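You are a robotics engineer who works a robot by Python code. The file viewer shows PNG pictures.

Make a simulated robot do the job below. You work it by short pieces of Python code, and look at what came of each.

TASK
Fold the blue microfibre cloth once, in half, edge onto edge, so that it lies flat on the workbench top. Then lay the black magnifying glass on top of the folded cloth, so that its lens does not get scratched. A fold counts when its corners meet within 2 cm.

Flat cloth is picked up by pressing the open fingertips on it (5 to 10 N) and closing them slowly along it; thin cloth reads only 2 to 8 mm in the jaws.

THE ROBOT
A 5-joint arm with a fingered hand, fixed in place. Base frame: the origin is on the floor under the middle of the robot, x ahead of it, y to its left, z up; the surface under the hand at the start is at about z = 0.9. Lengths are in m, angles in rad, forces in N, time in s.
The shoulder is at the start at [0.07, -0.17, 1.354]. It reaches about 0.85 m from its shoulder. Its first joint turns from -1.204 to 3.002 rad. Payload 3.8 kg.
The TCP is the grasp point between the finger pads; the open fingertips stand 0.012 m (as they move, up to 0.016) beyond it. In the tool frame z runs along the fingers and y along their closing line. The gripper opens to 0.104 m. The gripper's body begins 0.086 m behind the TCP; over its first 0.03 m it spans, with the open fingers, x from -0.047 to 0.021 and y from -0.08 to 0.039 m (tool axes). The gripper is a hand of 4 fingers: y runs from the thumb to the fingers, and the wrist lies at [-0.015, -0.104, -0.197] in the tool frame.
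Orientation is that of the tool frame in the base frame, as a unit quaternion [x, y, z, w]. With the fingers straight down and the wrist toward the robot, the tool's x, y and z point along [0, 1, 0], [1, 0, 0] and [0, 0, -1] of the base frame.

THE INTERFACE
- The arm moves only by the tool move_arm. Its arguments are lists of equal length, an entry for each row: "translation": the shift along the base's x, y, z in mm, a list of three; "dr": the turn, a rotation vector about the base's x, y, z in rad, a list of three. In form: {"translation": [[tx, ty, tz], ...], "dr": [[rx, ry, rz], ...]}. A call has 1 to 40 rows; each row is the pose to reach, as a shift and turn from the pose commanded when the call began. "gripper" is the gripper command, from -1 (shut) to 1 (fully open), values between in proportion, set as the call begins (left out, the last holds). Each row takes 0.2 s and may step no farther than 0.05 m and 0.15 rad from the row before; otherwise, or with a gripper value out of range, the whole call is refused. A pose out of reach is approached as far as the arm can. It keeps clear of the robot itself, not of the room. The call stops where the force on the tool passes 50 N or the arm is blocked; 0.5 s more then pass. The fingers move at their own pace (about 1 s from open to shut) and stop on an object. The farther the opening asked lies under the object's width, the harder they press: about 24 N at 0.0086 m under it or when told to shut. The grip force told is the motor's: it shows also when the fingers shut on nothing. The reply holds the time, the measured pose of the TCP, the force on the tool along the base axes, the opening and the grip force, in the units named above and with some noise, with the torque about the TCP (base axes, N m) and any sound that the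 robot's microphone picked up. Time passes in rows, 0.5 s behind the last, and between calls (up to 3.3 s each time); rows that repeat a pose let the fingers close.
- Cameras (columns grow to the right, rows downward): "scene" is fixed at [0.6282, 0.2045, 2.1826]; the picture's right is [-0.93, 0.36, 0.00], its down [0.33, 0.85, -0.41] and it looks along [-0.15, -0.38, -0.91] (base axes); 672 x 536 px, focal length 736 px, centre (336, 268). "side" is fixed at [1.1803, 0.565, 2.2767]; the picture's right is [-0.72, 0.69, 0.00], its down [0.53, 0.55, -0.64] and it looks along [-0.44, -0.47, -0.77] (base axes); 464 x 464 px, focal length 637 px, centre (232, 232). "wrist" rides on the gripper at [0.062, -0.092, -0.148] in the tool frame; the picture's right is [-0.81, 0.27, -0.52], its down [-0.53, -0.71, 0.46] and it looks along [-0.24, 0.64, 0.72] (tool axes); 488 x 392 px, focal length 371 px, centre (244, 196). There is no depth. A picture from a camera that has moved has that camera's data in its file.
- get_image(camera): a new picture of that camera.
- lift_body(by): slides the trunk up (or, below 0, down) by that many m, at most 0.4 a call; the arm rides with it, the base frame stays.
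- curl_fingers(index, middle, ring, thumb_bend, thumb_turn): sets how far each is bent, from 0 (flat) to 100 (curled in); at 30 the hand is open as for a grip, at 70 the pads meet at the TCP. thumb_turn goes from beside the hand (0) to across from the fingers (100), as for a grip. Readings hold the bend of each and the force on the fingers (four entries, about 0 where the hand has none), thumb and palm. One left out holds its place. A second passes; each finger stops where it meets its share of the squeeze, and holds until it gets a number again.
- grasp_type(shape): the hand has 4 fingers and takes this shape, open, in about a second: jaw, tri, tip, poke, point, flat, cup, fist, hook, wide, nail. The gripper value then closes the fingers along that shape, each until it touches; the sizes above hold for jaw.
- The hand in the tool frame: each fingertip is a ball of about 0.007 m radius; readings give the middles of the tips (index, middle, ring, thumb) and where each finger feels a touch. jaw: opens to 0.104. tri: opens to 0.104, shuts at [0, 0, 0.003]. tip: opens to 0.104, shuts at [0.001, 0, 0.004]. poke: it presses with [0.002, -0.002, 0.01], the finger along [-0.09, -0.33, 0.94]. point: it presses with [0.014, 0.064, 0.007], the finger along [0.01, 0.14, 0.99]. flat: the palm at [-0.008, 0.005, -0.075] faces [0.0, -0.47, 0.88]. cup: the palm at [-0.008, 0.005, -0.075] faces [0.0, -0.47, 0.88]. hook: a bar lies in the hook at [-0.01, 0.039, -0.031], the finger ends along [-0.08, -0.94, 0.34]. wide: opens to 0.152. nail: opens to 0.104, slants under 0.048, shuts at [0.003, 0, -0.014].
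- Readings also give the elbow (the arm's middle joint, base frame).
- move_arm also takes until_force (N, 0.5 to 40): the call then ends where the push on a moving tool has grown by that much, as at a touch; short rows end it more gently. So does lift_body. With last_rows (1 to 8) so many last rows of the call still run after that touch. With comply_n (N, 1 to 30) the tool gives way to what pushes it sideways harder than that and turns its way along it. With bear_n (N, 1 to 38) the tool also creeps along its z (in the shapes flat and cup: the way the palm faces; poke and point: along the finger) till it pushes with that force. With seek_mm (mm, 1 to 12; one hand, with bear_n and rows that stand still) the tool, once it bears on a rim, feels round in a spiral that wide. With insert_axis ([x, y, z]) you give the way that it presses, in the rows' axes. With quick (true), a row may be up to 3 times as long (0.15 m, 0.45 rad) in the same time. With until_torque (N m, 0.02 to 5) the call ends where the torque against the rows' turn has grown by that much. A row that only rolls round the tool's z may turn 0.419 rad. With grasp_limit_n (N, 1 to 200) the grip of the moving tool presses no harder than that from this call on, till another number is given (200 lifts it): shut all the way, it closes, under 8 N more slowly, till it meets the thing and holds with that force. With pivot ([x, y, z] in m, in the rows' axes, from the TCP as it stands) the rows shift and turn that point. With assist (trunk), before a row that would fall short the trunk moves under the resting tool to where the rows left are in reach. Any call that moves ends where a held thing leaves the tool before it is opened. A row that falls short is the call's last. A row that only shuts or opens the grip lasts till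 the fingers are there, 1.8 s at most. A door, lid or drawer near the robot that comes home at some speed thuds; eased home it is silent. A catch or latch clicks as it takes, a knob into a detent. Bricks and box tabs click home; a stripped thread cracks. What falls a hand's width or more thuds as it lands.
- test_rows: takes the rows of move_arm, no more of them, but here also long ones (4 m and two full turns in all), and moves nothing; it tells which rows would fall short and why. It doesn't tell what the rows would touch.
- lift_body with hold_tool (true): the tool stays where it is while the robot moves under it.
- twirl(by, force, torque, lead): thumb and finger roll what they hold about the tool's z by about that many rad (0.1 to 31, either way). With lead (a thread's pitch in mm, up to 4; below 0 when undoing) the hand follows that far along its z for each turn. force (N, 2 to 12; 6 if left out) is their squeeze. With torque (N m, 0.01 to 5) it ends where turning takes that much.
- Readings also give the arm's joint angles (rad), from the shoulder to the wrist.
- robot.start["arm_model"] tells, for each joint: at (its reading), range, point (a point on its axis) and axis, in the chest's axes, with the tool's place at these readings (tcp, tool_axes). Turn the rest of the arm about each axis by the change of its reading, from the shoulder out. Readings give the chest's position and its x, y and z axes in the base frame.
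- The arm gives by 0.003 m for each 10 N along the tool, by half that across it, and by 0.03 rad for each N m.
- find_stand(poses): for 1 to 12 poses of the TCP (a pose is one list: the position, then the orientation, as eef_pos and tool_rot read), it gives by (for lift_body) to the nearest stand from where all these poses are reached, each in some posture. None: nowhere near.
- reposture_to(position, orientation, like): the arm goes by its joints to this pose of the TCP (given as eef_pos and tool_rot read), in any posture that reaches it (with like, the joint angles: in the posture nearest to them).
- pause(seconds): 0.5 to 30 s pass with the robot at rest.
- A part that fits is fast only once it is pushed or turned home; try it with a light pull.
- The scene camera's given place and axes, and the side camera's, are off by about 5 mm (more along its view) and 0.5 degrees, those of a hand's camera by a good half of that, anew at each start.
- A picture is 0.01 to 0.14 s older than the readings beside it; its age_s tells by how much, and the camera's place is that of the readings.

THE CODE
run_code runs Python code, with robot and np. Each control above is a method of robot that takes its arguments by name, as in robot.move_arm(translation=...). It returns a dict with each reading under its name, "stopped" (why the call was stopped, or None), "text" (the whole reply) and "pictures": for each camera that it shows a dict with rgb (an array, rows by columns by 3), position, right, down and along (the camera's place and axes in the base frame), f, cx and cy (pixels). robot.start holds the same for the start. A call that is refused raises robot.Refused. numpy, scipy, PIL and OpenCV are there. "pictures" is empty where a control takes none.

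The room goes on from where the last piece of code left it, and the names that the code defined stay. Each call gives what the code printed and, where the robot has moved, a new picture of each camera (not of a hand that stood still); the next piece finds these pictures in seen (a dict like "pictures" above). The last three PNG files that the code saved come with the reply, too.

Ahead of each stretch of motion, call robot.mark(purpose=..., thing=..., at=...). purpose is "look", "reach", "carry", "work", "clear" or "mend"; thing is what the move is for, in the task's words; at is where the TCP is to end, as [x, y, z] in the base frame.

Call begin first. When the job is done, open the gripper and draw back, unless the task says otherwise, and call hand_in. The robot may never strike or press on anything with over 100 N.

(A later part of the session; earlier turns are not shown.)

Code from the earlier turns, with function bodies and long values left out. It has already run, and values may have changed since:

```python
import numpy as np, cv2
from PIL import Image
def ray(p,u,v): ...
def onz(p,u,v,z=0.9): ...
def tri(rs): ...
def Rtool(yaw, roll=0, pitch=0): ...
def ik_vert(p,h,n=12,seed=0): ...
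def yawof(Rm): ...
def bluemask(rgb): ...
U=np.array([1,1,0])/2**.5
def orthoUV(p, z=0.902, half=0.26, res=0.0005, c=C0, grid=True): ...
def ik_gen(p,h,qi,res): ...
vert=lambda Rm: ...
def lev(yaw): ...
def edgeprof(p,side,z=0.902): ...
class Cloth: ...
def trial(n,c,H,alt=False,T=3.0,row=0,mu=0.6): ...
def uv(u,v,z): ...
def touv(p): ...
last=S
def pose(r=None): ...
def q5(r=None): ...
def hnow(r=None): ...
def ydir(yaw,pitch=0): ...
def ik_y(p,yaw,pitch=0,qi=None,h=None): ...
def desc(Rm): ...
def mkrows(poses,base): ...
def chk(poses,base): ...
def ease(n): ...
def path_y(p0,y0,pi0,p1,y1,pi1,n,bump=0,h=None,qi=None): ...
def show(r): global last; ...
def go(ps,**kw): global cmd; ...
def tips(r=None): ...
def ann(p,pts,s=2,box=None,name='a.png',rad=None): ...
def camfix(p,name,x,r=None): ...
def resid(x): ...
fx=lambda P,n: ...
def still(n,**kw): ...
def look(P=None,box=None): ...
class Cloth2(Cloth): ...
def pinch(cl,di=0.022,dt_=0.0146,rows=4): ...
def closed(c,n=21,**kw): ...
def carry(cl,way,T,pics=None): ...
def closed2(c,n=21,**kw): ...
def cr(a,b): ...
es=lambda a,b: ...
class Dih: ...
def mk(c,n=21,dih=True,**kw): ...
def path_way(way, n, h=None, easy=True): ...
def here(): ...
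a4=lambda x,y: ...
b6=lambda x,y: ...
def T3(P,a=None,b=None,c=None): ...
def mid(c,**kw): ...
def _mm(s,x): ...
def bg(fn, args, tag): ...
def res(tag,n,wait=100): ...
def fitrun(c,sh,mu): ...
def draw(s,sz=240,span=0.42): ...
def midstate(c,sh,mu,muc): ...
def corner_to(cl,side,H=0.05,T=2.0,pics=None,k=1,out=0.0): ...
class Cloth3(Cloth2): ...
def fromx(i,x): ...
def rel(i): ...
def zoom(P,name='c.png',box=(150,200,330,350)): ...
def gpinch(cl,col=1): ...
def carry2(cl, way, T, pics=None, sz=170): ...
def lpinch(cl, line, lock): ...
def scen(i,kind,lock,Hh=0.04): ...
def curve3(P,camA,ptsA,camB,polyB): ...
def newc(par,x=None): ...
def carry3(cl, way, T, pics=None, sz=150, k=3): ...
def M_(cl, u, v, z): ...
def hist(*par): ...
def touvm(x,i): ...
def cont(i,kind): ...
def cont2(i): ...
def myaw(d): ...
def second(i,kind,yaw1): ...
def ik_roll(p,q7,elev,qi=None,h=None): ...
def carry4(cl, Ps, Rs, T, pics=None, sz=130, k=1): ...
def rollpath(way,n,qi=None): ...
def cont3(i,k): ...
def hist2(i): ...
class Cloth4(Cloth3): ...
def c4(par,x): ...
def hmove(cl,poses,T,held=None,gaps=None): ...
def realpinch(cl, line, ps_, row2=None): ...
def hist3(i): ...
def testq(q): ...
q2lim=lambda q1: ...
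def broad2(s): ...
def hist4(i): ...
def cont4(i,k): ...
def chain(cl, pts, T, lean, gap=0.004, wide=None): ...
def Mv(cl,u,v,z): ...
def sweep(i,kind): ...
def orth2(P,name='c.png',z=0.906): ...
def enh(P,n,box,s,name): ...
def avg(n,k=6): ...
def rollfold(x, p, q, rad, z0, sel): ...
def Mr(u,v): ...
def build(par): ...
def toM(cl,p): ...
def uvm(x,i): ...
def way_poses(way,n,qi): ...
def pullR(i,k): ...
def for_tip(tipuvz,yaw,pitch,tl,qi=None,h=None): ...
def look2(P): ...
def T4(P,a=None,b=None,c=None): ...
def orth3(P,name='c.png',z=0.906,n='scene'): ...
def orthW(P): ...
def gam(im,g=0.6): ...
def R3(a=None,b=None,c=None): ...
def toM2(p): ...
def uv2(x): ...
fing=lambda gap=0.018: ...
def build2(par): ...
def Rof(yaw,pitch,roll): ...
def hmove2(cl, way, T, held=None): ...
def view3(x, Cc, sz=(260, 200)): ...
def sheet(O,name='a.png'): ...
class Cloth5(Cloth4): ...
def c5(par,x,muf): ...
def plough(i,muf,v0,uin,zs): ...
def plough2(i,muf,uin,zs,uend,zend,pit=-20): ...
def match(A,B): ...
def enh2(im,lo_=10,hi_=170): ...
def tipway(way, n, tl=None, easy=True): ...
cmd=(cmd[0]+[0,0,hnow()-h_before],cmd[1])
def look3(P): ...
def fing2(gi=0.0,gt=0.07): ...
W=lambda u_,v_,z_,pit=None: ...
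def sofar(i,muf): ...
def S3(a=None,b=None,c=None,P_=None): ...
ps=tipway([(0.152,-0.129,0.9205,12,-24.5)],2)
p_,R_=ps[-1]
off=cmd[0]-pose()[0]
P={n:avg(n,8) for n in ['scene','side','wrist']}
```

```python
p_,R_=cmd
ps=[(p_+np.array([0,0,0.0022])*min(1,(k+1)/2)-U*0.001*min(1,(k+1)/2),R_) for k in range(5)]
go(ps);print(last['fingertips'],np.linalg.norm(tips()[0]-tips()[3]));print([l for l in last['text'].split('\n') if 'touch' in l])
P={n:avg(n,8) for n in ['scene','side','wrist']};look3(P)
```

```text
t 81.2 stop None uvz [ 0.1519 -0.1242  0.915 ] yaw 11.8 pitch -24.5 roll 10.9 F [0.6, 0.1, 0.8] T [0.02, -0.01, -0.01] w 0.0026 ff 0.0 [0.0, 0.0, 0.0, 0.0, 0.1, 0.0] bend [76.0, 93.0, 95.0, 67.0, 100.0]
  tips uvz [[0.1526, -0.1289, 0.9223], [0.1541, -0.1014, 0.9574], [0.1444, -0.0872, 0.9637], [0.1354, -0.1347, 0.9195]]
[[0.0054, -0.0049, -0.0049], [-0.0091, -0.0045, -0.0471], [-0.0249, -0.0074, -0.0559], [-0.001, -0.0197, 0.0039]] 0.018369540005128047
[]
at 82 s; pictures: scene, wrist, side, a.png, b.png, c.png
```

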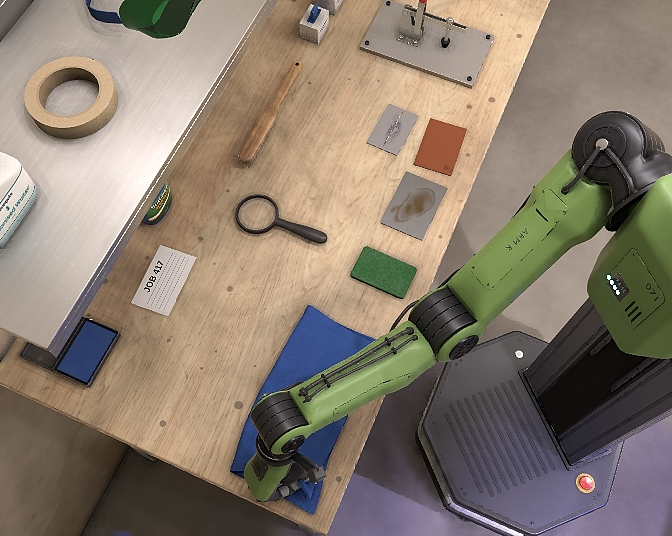

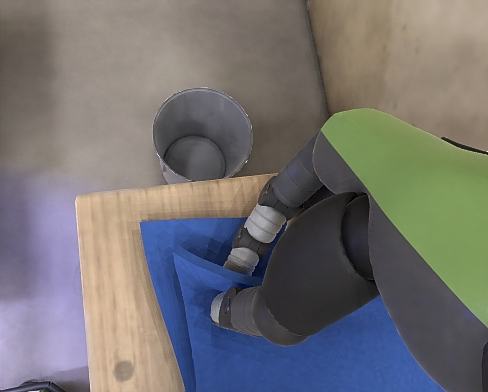

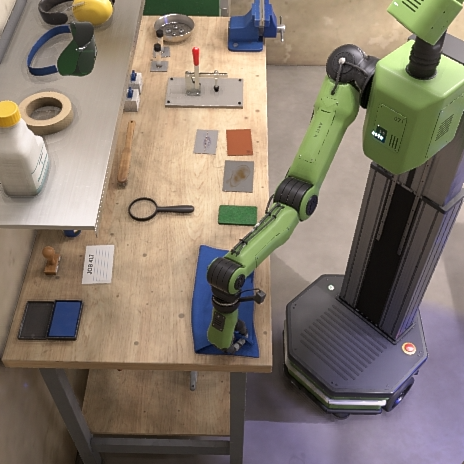

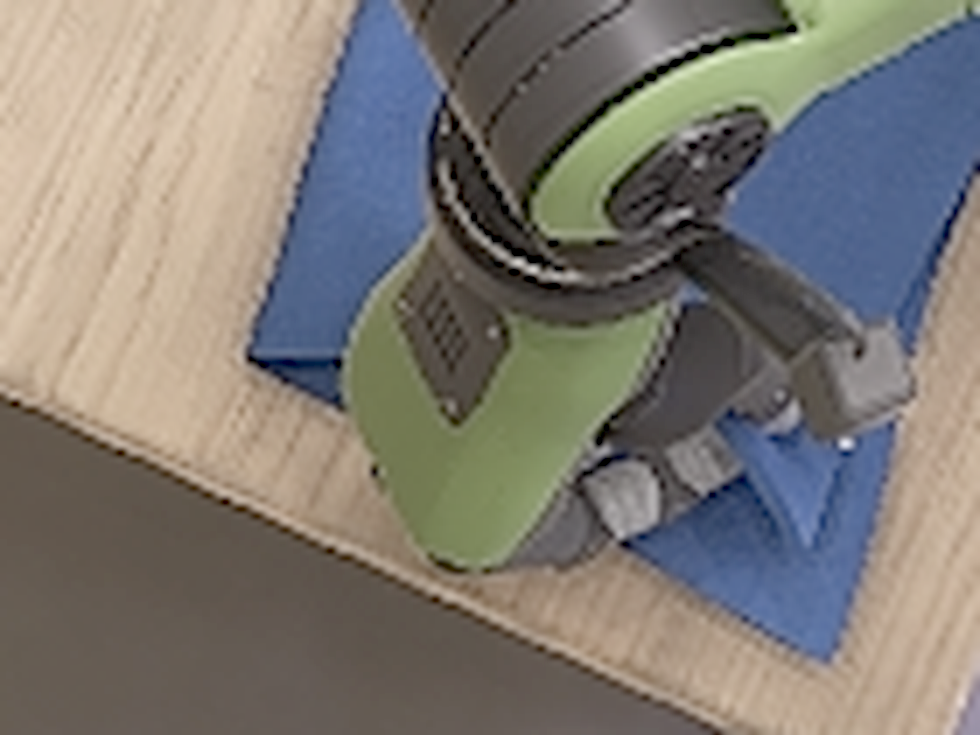

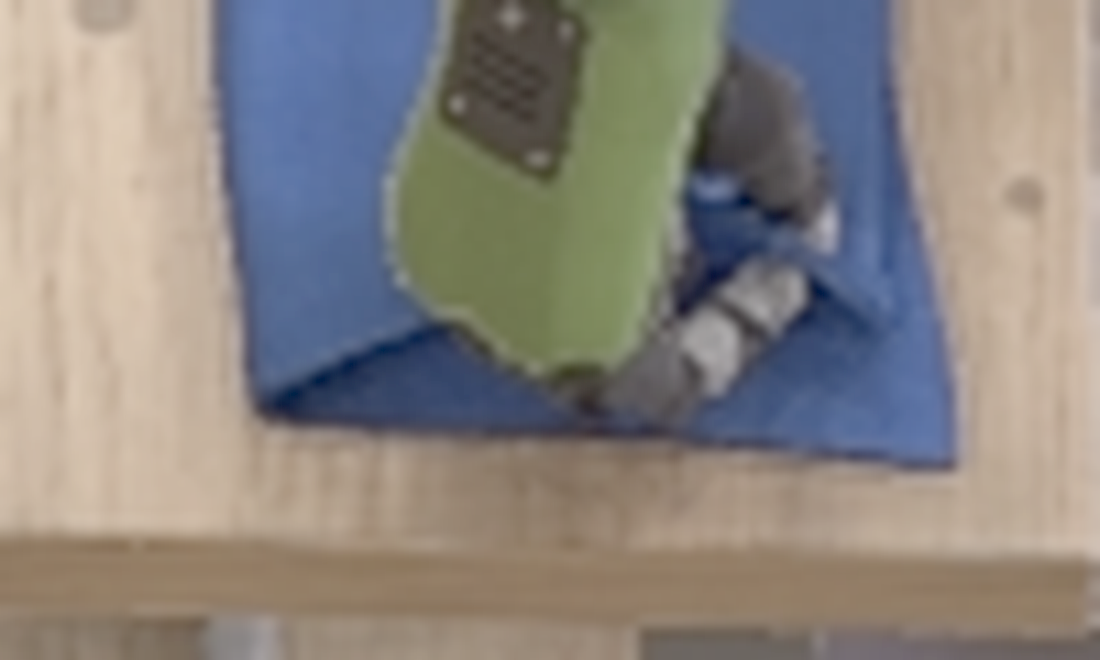

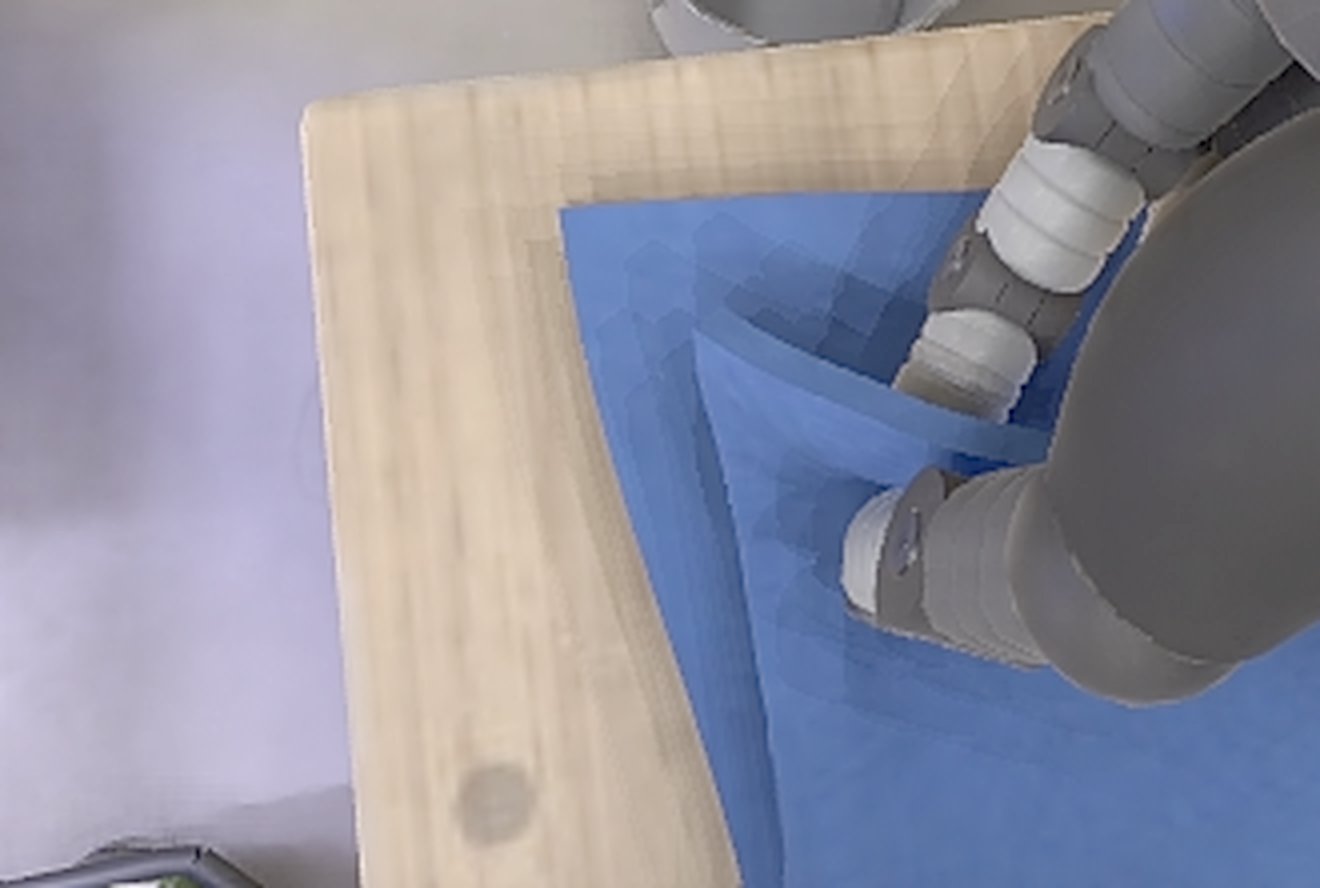

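```python
show(robot.curl_fingers(thumb_bend=73));print(last['fingertips'],np.linalg.norm(tips()[0]-tips()[3]));print([l for l in last['text'].split('\n') if 'touch' in l])
P={n:avg(n,10) for n in ['scene','side','wrist']};look3(P)
```

```text
t 82.8 stop None uvz [ 0.152  -0.1242  0.9151] yaw 11.8 pitch -24.5 roll 10.9 F [-0.3, -0.7, 0.6] T [0.04, -0.01, 0.0] w 0.0025 ff 0.0 [0.1, 0.1, 0.1, 0.0, 0.0, 0.1] bend [75.0, 93.0, 95.0, 70.0, 100.0]
  tips uvz [[0.1541, -0.1278, 0.9215], [0.1543, -0.1014, 0.9575], [0.1446, -0.0872, 0.9638], [0.1376, -0.1336, 0.919]]
[[0.0052, -0.0029, -0.0048], [-0.0091, -0.0045, -0.0471], [-0.0249, -0.0074, -0.0559], [-0.0007, -0.0173, 0.0035]] 0.017636893150438943
[]
at 87 s; pictures: scene, wrist, side, a.png, b.png, c.png
```

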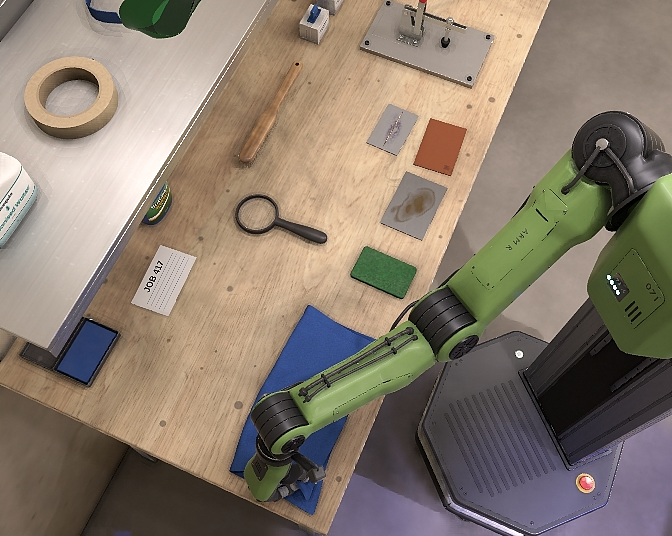

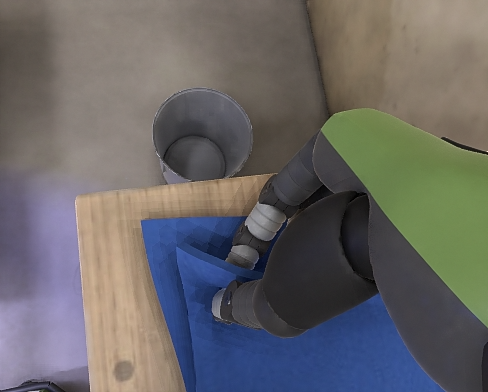

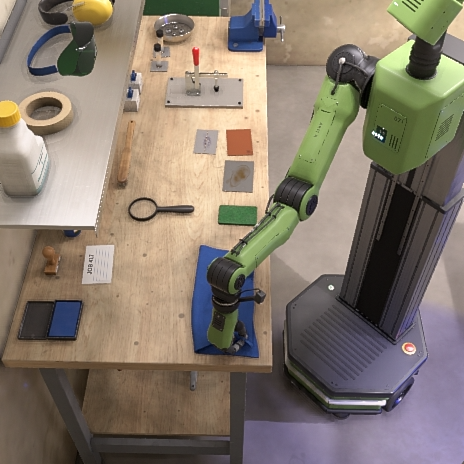

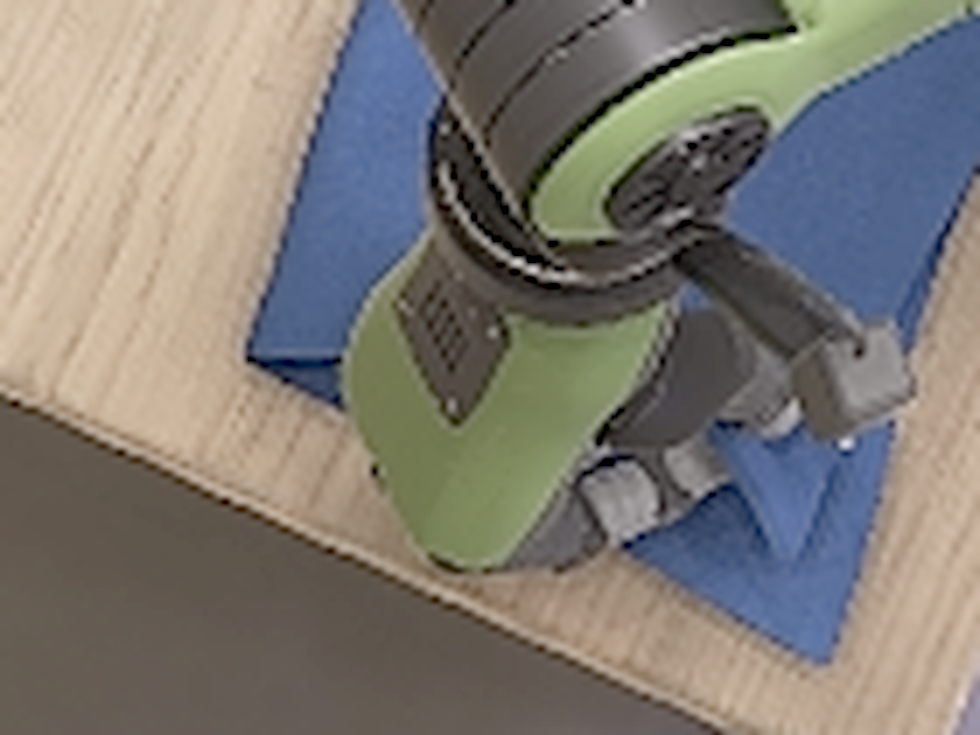

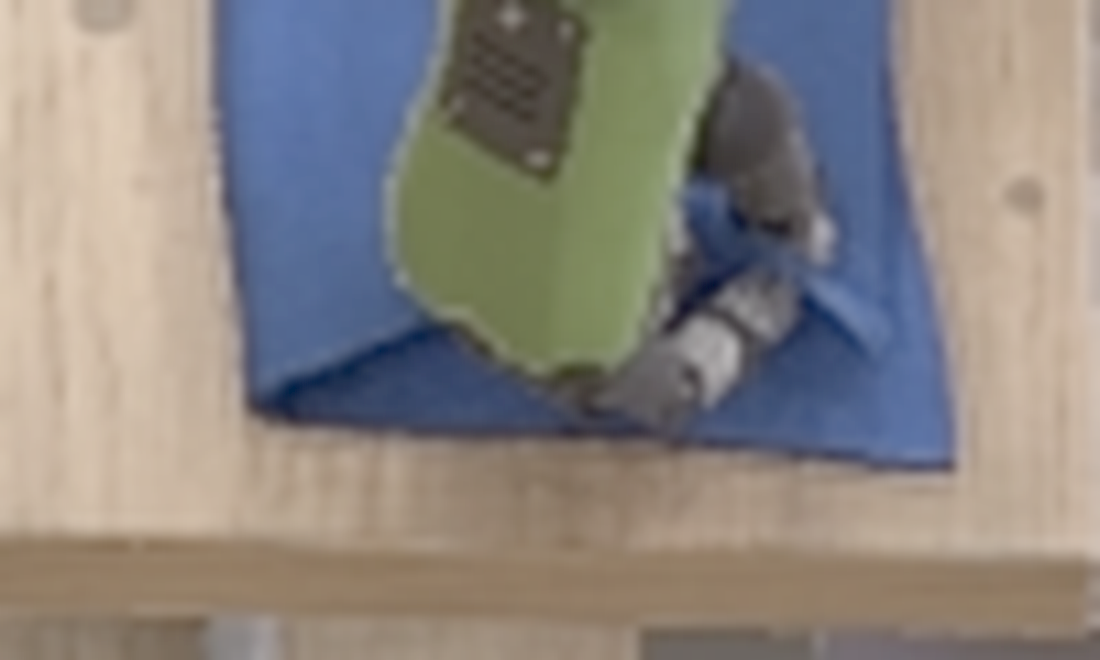

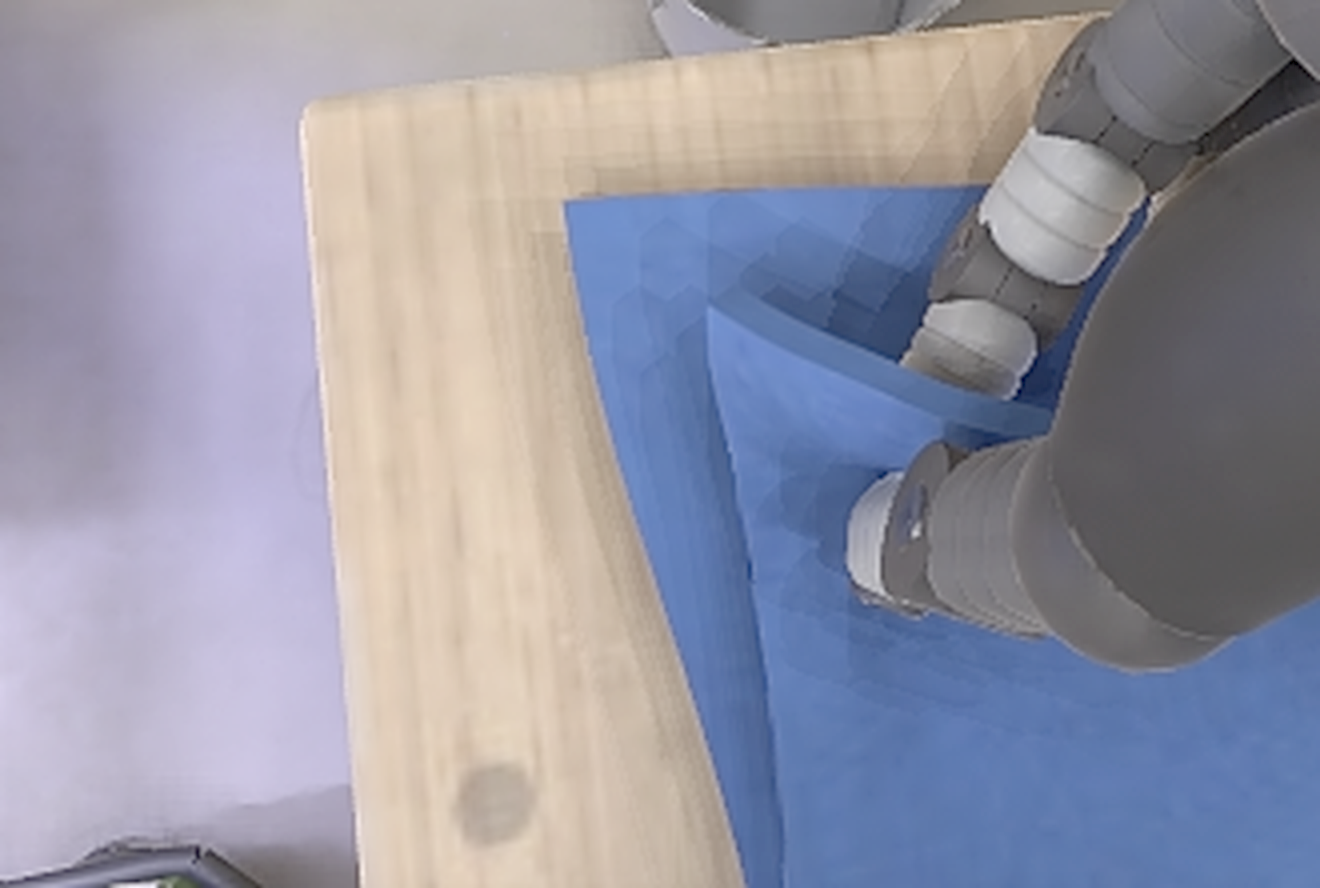

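```python
print('L',S3((829,664),(956,472),(565,202)));print('F',S3((790,562),(880,355),(709,298)))
t0=touv(tips()[0])
ps=tipway([(t0[0]+0.003,t0[1]-0.002,0.9255,12,-24.5),(t0[0]+0.016,t0[1]-0.010,0.9255,12,-24.5)],5)
robot.mark(purpose='work',thing='blue microfibre cloth',at=ps[-1][0].tolist())
go(ps);print(np.linalg.norm(tips()[0]-tips()[3]))
P={n:avg(n,10) for n in ['scene','side','wrist']};look3(P)
```

```text
L (array([ 0.1847, -0.1706,  0.9014]), [0.0016, 0.0004, 0.0018])
F (array([ 0.1689, -0.1543,  0.9235]), [0.0013, 0.0005, 0.0008])
   [ 0.1557 -0.129   0.9245] yaw 12.0 pitch -24.5 roll 10.8 [ 0.83 -0.24  0.85 -1.48  0.05] 0.07 thumb [ 0.1392 -0.1346  0.922 ]
   [ 0.1587 -0.1309  0.9255] yaw 12.0 pitch -24.5 roll 11.0 [ 0.84 -0.24  0.84 -1.47  0.06] 0.06 thumb [ 0.1422 -0.1366  0.923 ]
   [ 0.1627 -0.1334  0.9255] yaw 12.0 pitch -24.5 roll 11.2 [ 0.85 -0.25  0.82 -1.46  0.06] 0.06 thumb [ 0.1462 -0.1391  0.923 ]
   [ 0.1669 -0.1359  0.9255] yaw 12.0 pitch -24.5 roll 11.5 [ 0.86 -0.26  0.8  -1.45  0.07] 0.06 thumb [ 0.1504 -0.1417  0.923 ]
   [ 0.1701 -0.1379  0.9255] yaw 12.0 pitch -24.5 roll 11.6 [ 0.86 -0.26  0.78 -1.44  0.08] 0.06 thumb [ 0.1536 -0.1436  0.923 ]
(np.float64(0.004931511948233603), 0.0038296732958629045) every row is in reach
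t 92.0 stop None uvz [ 0.1679 -0.1346  0.9181] yaw 11.8 pitch -24.5 roll 11.9 F [0.0, -0.3, -0.9] T [0.01, -0.01, -0.01] w 0.0018 ff 0.0 [0.0, 0.1, 0.0, 0.1, 0.0, 0.0] bend [75.0, 93.0, 95.0, 70.0, 100.0]
  tips uvz [[0.1699, -0.1383, 0.924], [0.1697, -0.1112, 0.9602], [0.1599, -0.0969, 0.9662], [0.1537, -0.1434, 0.9211]]
0.017286700089953547
at 97 s; pictures: scene, wrist, side, a.png, b.png, c.png
```

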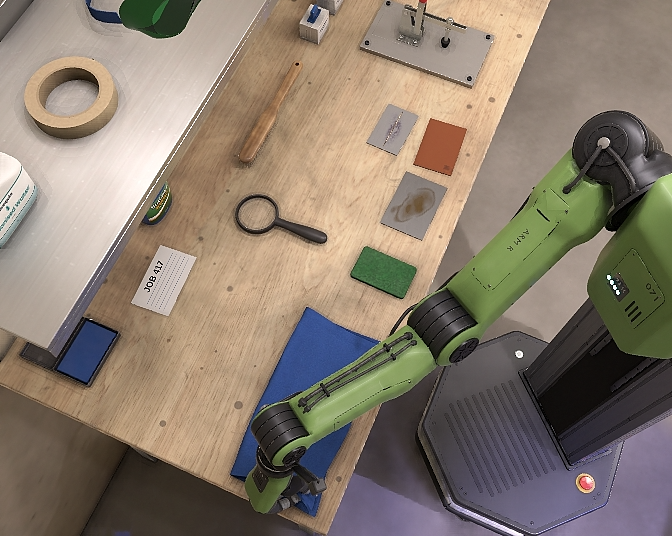

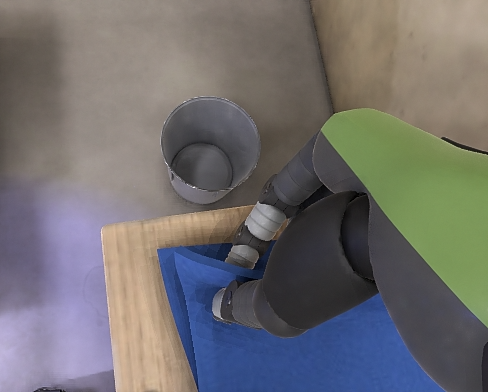

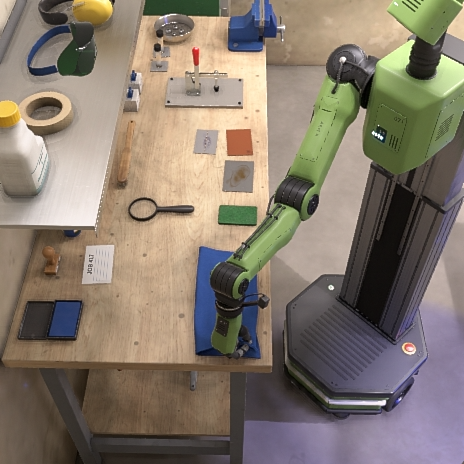

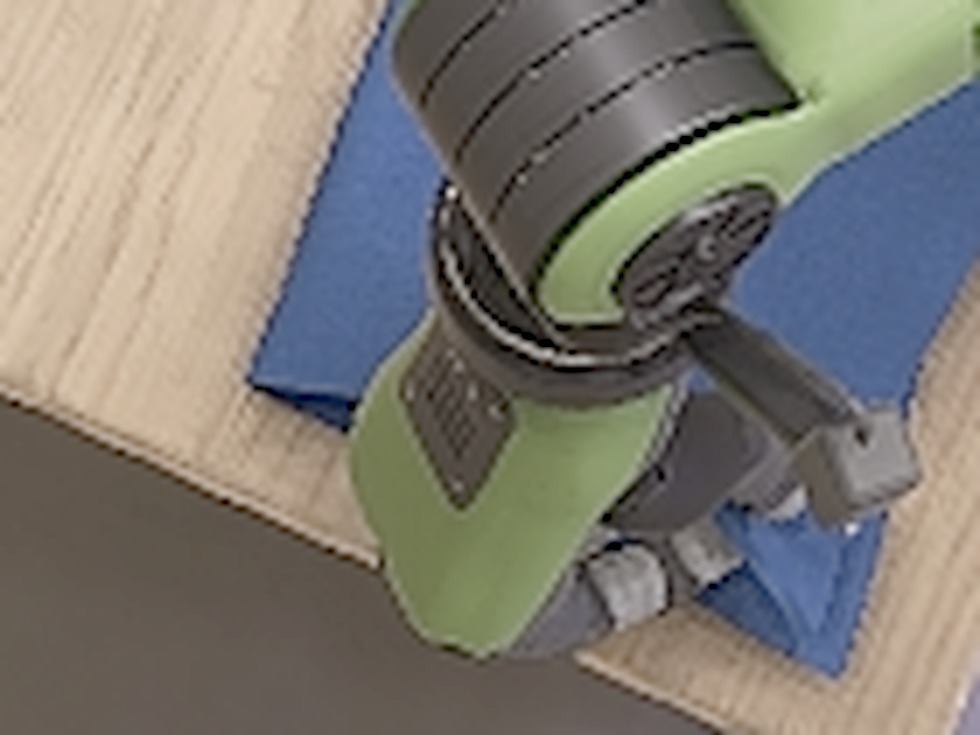

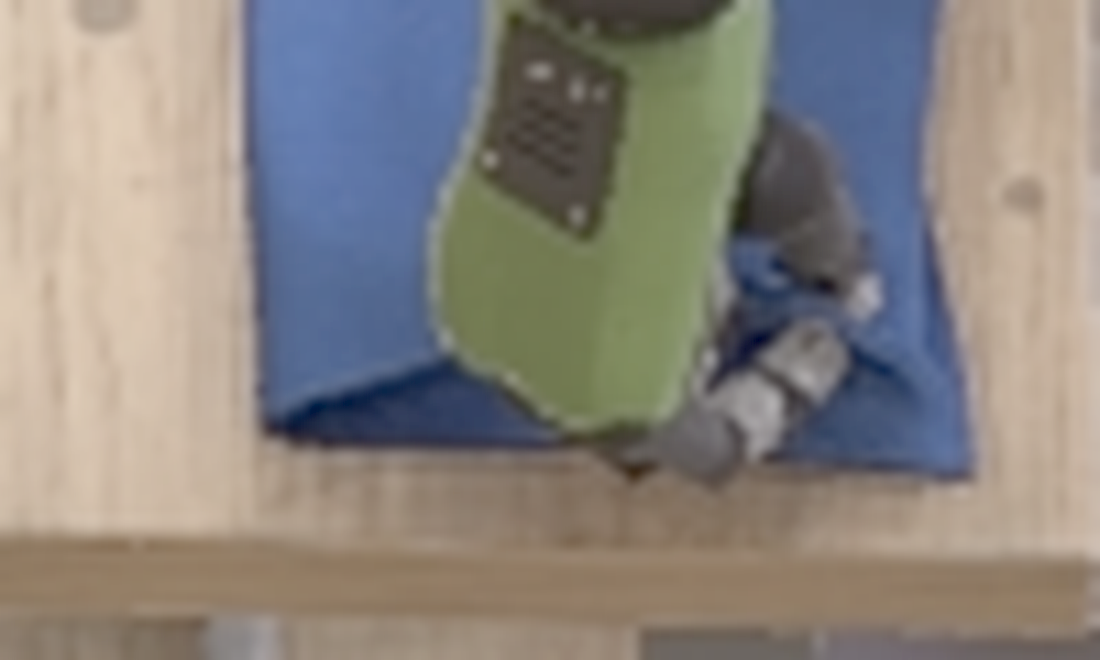

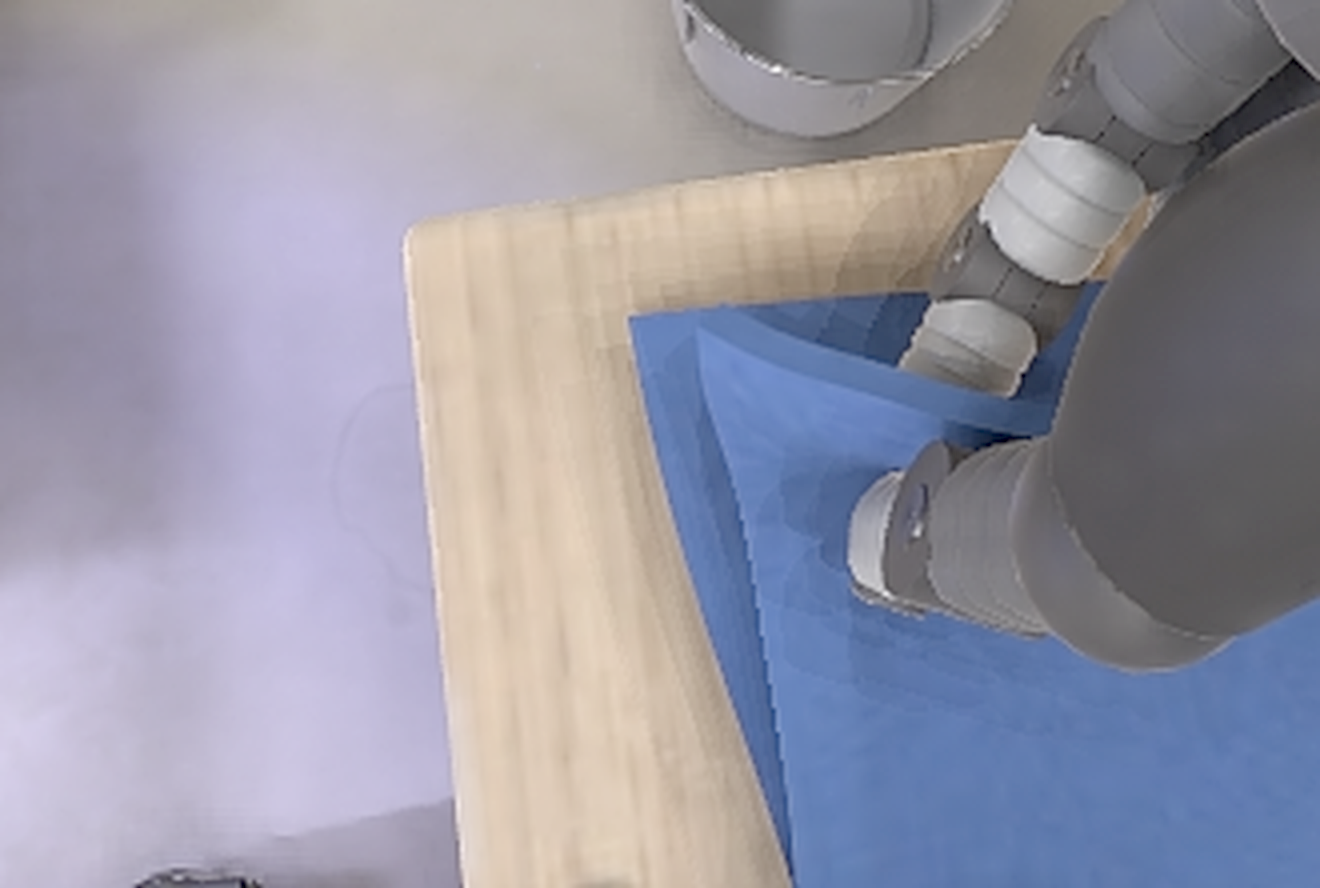

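```python
print('L',S3((840,680),(974,480),(629,317)));print('F',S3((815,660),(935,432),(697,322)))
print('F sw',S3((815,660),None,(697,322)))
pw=fx(P,'wrist')
for z in [0.908,0.915,0.922]: print(z,touv(onz(pw,697/4,170+325/4,z)))
for c_ in [(720,440),(750,560),(770,680),(790,850)]: print('top edge',touv(onz(pw,c_[0]/4,170+c_[1]/4,0.909)))
for c_ in [(655,450),(690,570),(730,690),(785,850)]: print('bottom edge',touv(onz(pw,c_[0]/4,170+c_[1]/4,0.904)))
orth3(P,'a.png',0.906,'scene');orth3(P,'b.png',0.906,'side')
Image.fromarray(gam(ann(fx(P,'side'),[],22,(235,335,270,365),None))).save('c.png')
```

```text
L (array([ 0.1858, -0.1746,  0.8994]), [0.0009, 0.0004, 0.0012])
F (array([ 0.1838, -0.1668,  0.9155]), [0.0029, 0.0011, 0.0018])
F sw (array([ 0.1839, -0.1663,  0.8935]), [0.0017, 0.0017])
0.908 [ 0.1831 -0.165   0.908 ]
0.915 [ 0.1826 -0.1652  0.915 ]
0.922 [ 0.1822 -0.1653  0.922 ]
top edge [ 0.1685 -0.1641  0.909 ]
top edge [ 0.1535 -0.1623  0.909 ]
top edge [ 0.1392 -0.1618  0.909 ]
top edge [ 0.1198 -0.1621  0.909 ]
bottom edge [ 0.1685 -0.1721  0.904 ]
bottom edge [ 0.1532 -0.1697  0.904 ]
bottom edge [ 0.1382 -0.1666  0.904 ]
bottom edge [ 0.1186 -0.1625  0.904 ]
at 97 s; pictures: a.png, b.png, c.png
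```

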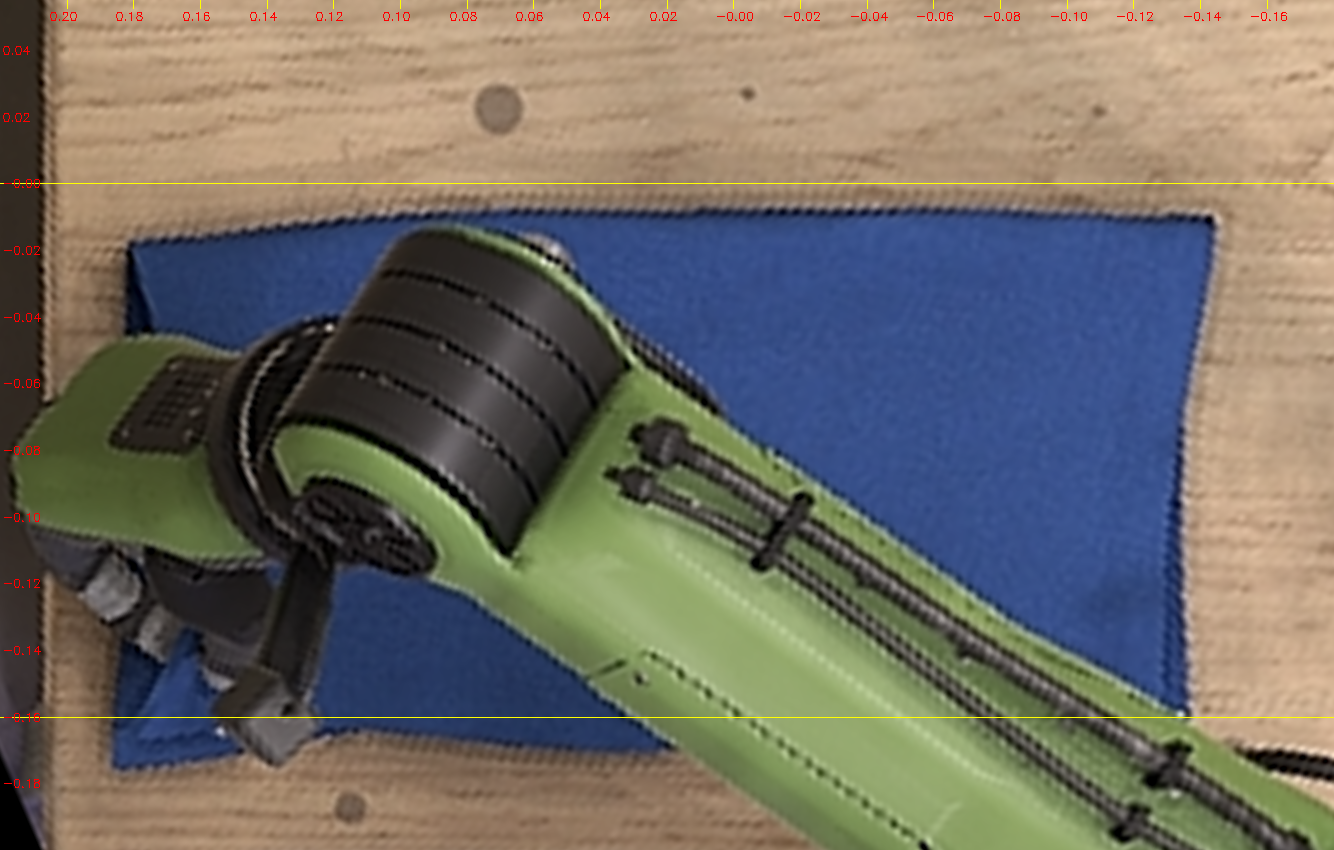

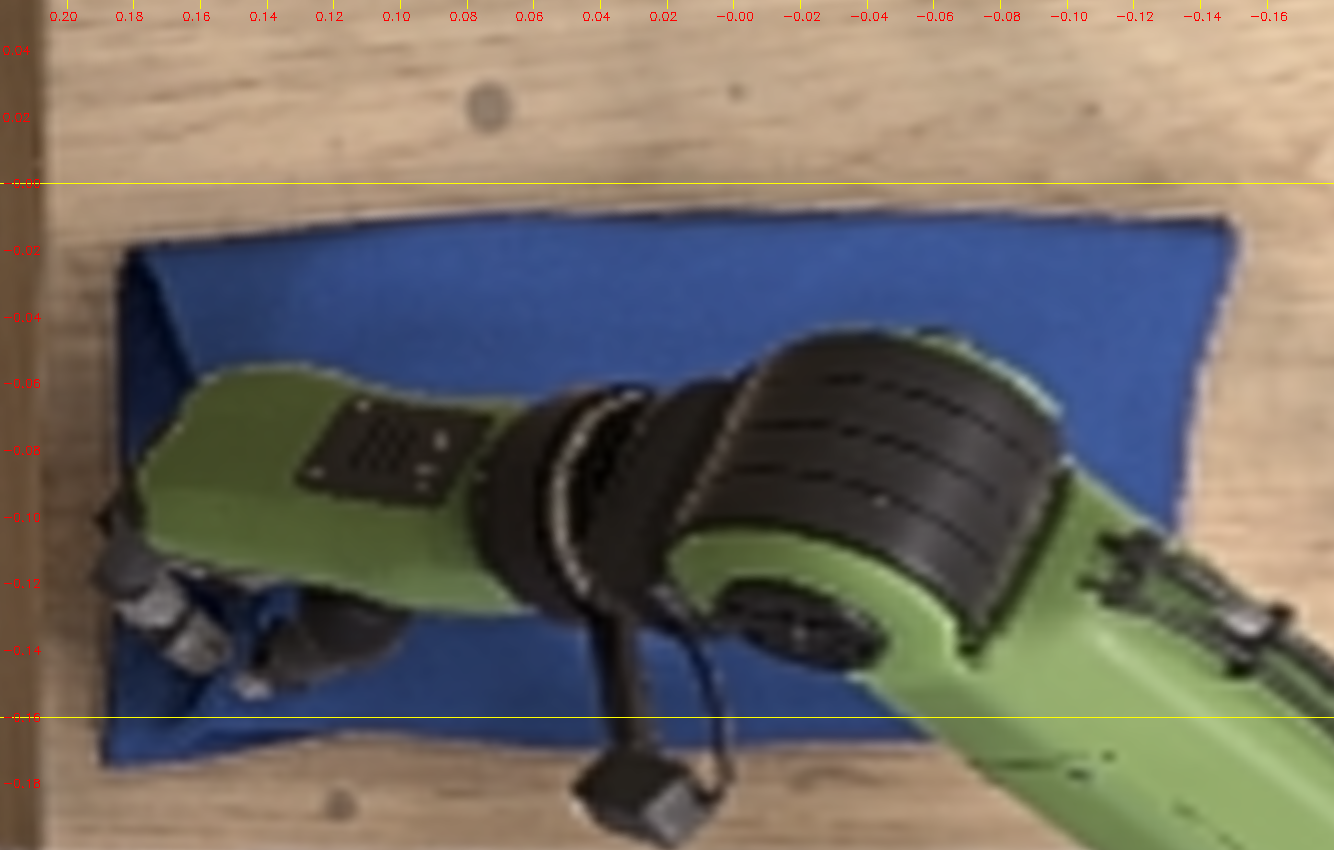

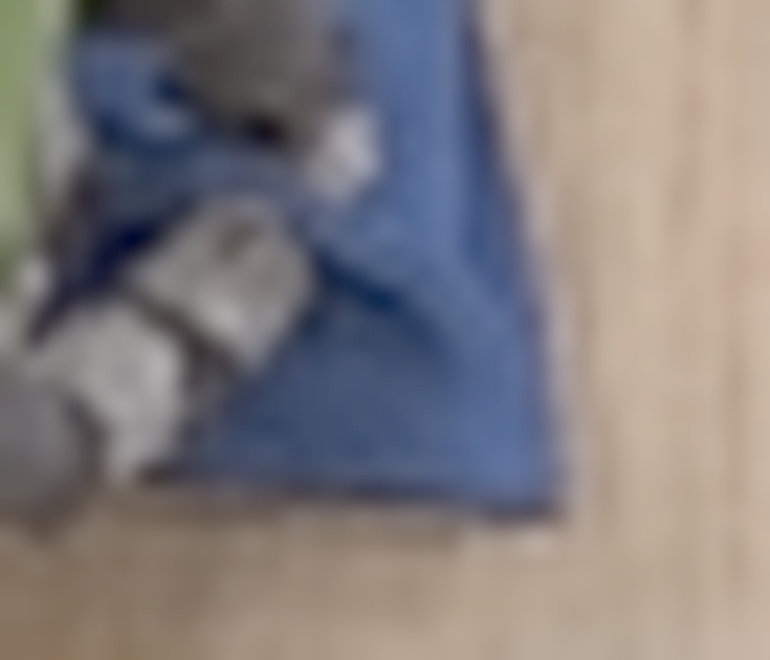

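```python
t0=touv(tips()[0])
robot.mark(purpose='clear',thing='blue microfibre cloth',at=uv(0.198,-0.135,0.935).tolist())
show(robot.curl_fingers(thumb_bend=20))
ps=tipway([(t0[0]+0.012,t0[1]-0.001,0.9195,12,-24),(0.198,t0[1]-0.001,0.9195,12,-23),(0.204,t0[1]+0.002,0.935,12,-22)],6)
```

```text
t 97.9 stop None uvz [ 0.1679 -0.1343  0.918 ] yaw 11.8 pitch -24.5 roll 11.8 F [0.2, -0.2, -0.7] T [0.02, 0.0, -0.05] w 0.0333 ff 0.0 [0.0, 0.1, 0.0, 0.1, 0.1, 0.1] bend [76.0, 93.0, 95.0, 33.0, 100.0]
  tips uvz [[0.1679, -0.1383, 0.9267], [0.1698, -0.111, 0.9601], [0.16, -0.0967, 0.9662], [0.1241, -0.1562, 0.9357]]
   [ 0.173  -0.1388  0.9229] yaw 12.0 pitch -24.4 roll 11.5 [ 0.88 -0.26  0.72 -1.4   0.08] 0.06 thumb [ 0.129  -0.1566  0.9317]
   [ 0.1807 -0.1393  0.9196] yaw 12.0 pitch -24.1 roll 11.4 [ 0.92 -0.27  0.64 -1.35  0.09] 0.06 thumb [ 0.1367 -0.157   0.9282]
   [ 0.1914 -0.1393  0.9195] yaw 12.0 pitch -23.5 roll 11.0 [ 0.98 -0.28  0.52 -1.27  0.1 ] 0.05 thumb [ 0.1474 -0.157   0.9277]
   [ 0.1993 -0.1392  0.92  ] yaw 12.0 pitch -22.9 roll 10.6 [ 1.03 -0.28  0.42 -1.21  0.11] 0.04 thumb [ 0.1551 -0.1569  0.9277]
   [ 0.203  -0.1378  0.9272] yaw 12.0 pitch -22.3 roll 10.6 [ 1.04 -0.28  0.43 -1.22  0.11] 0.04 thumb [ 0.1588 -0.1555  0.9346]
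   [ 0.204  -0.1363  0.935 ] yaw 12.0 pitch -22.0 roll 10.8 [ 1.02 -0.28  0.48 -1.25  0.11] 0.04 thumb [ 0.1598 -0.1541  0.942 ]
(np.float64(0.010786084668702789), 0.013258542224810843) every row is in reach
at 98 s; pictures: scene, wrist, side
```

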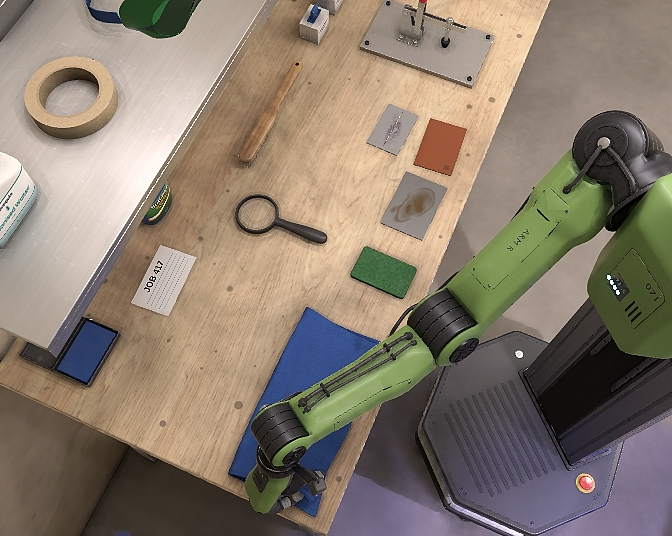

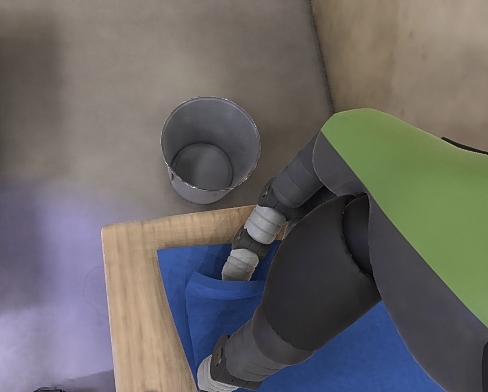

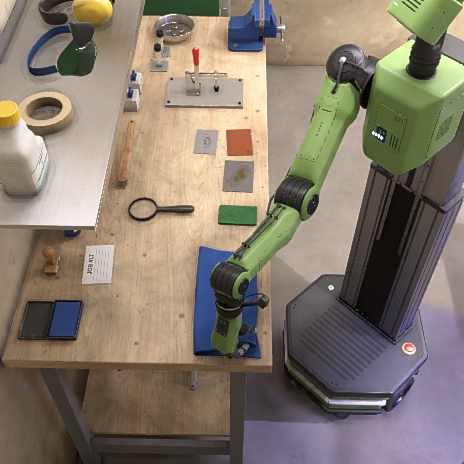

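```python
P={n:avg(n,10) for n in ['scene','side','wrist']};look3(P)
```

```text
at 98 s; pictures: a.png, b.png, c.png
```

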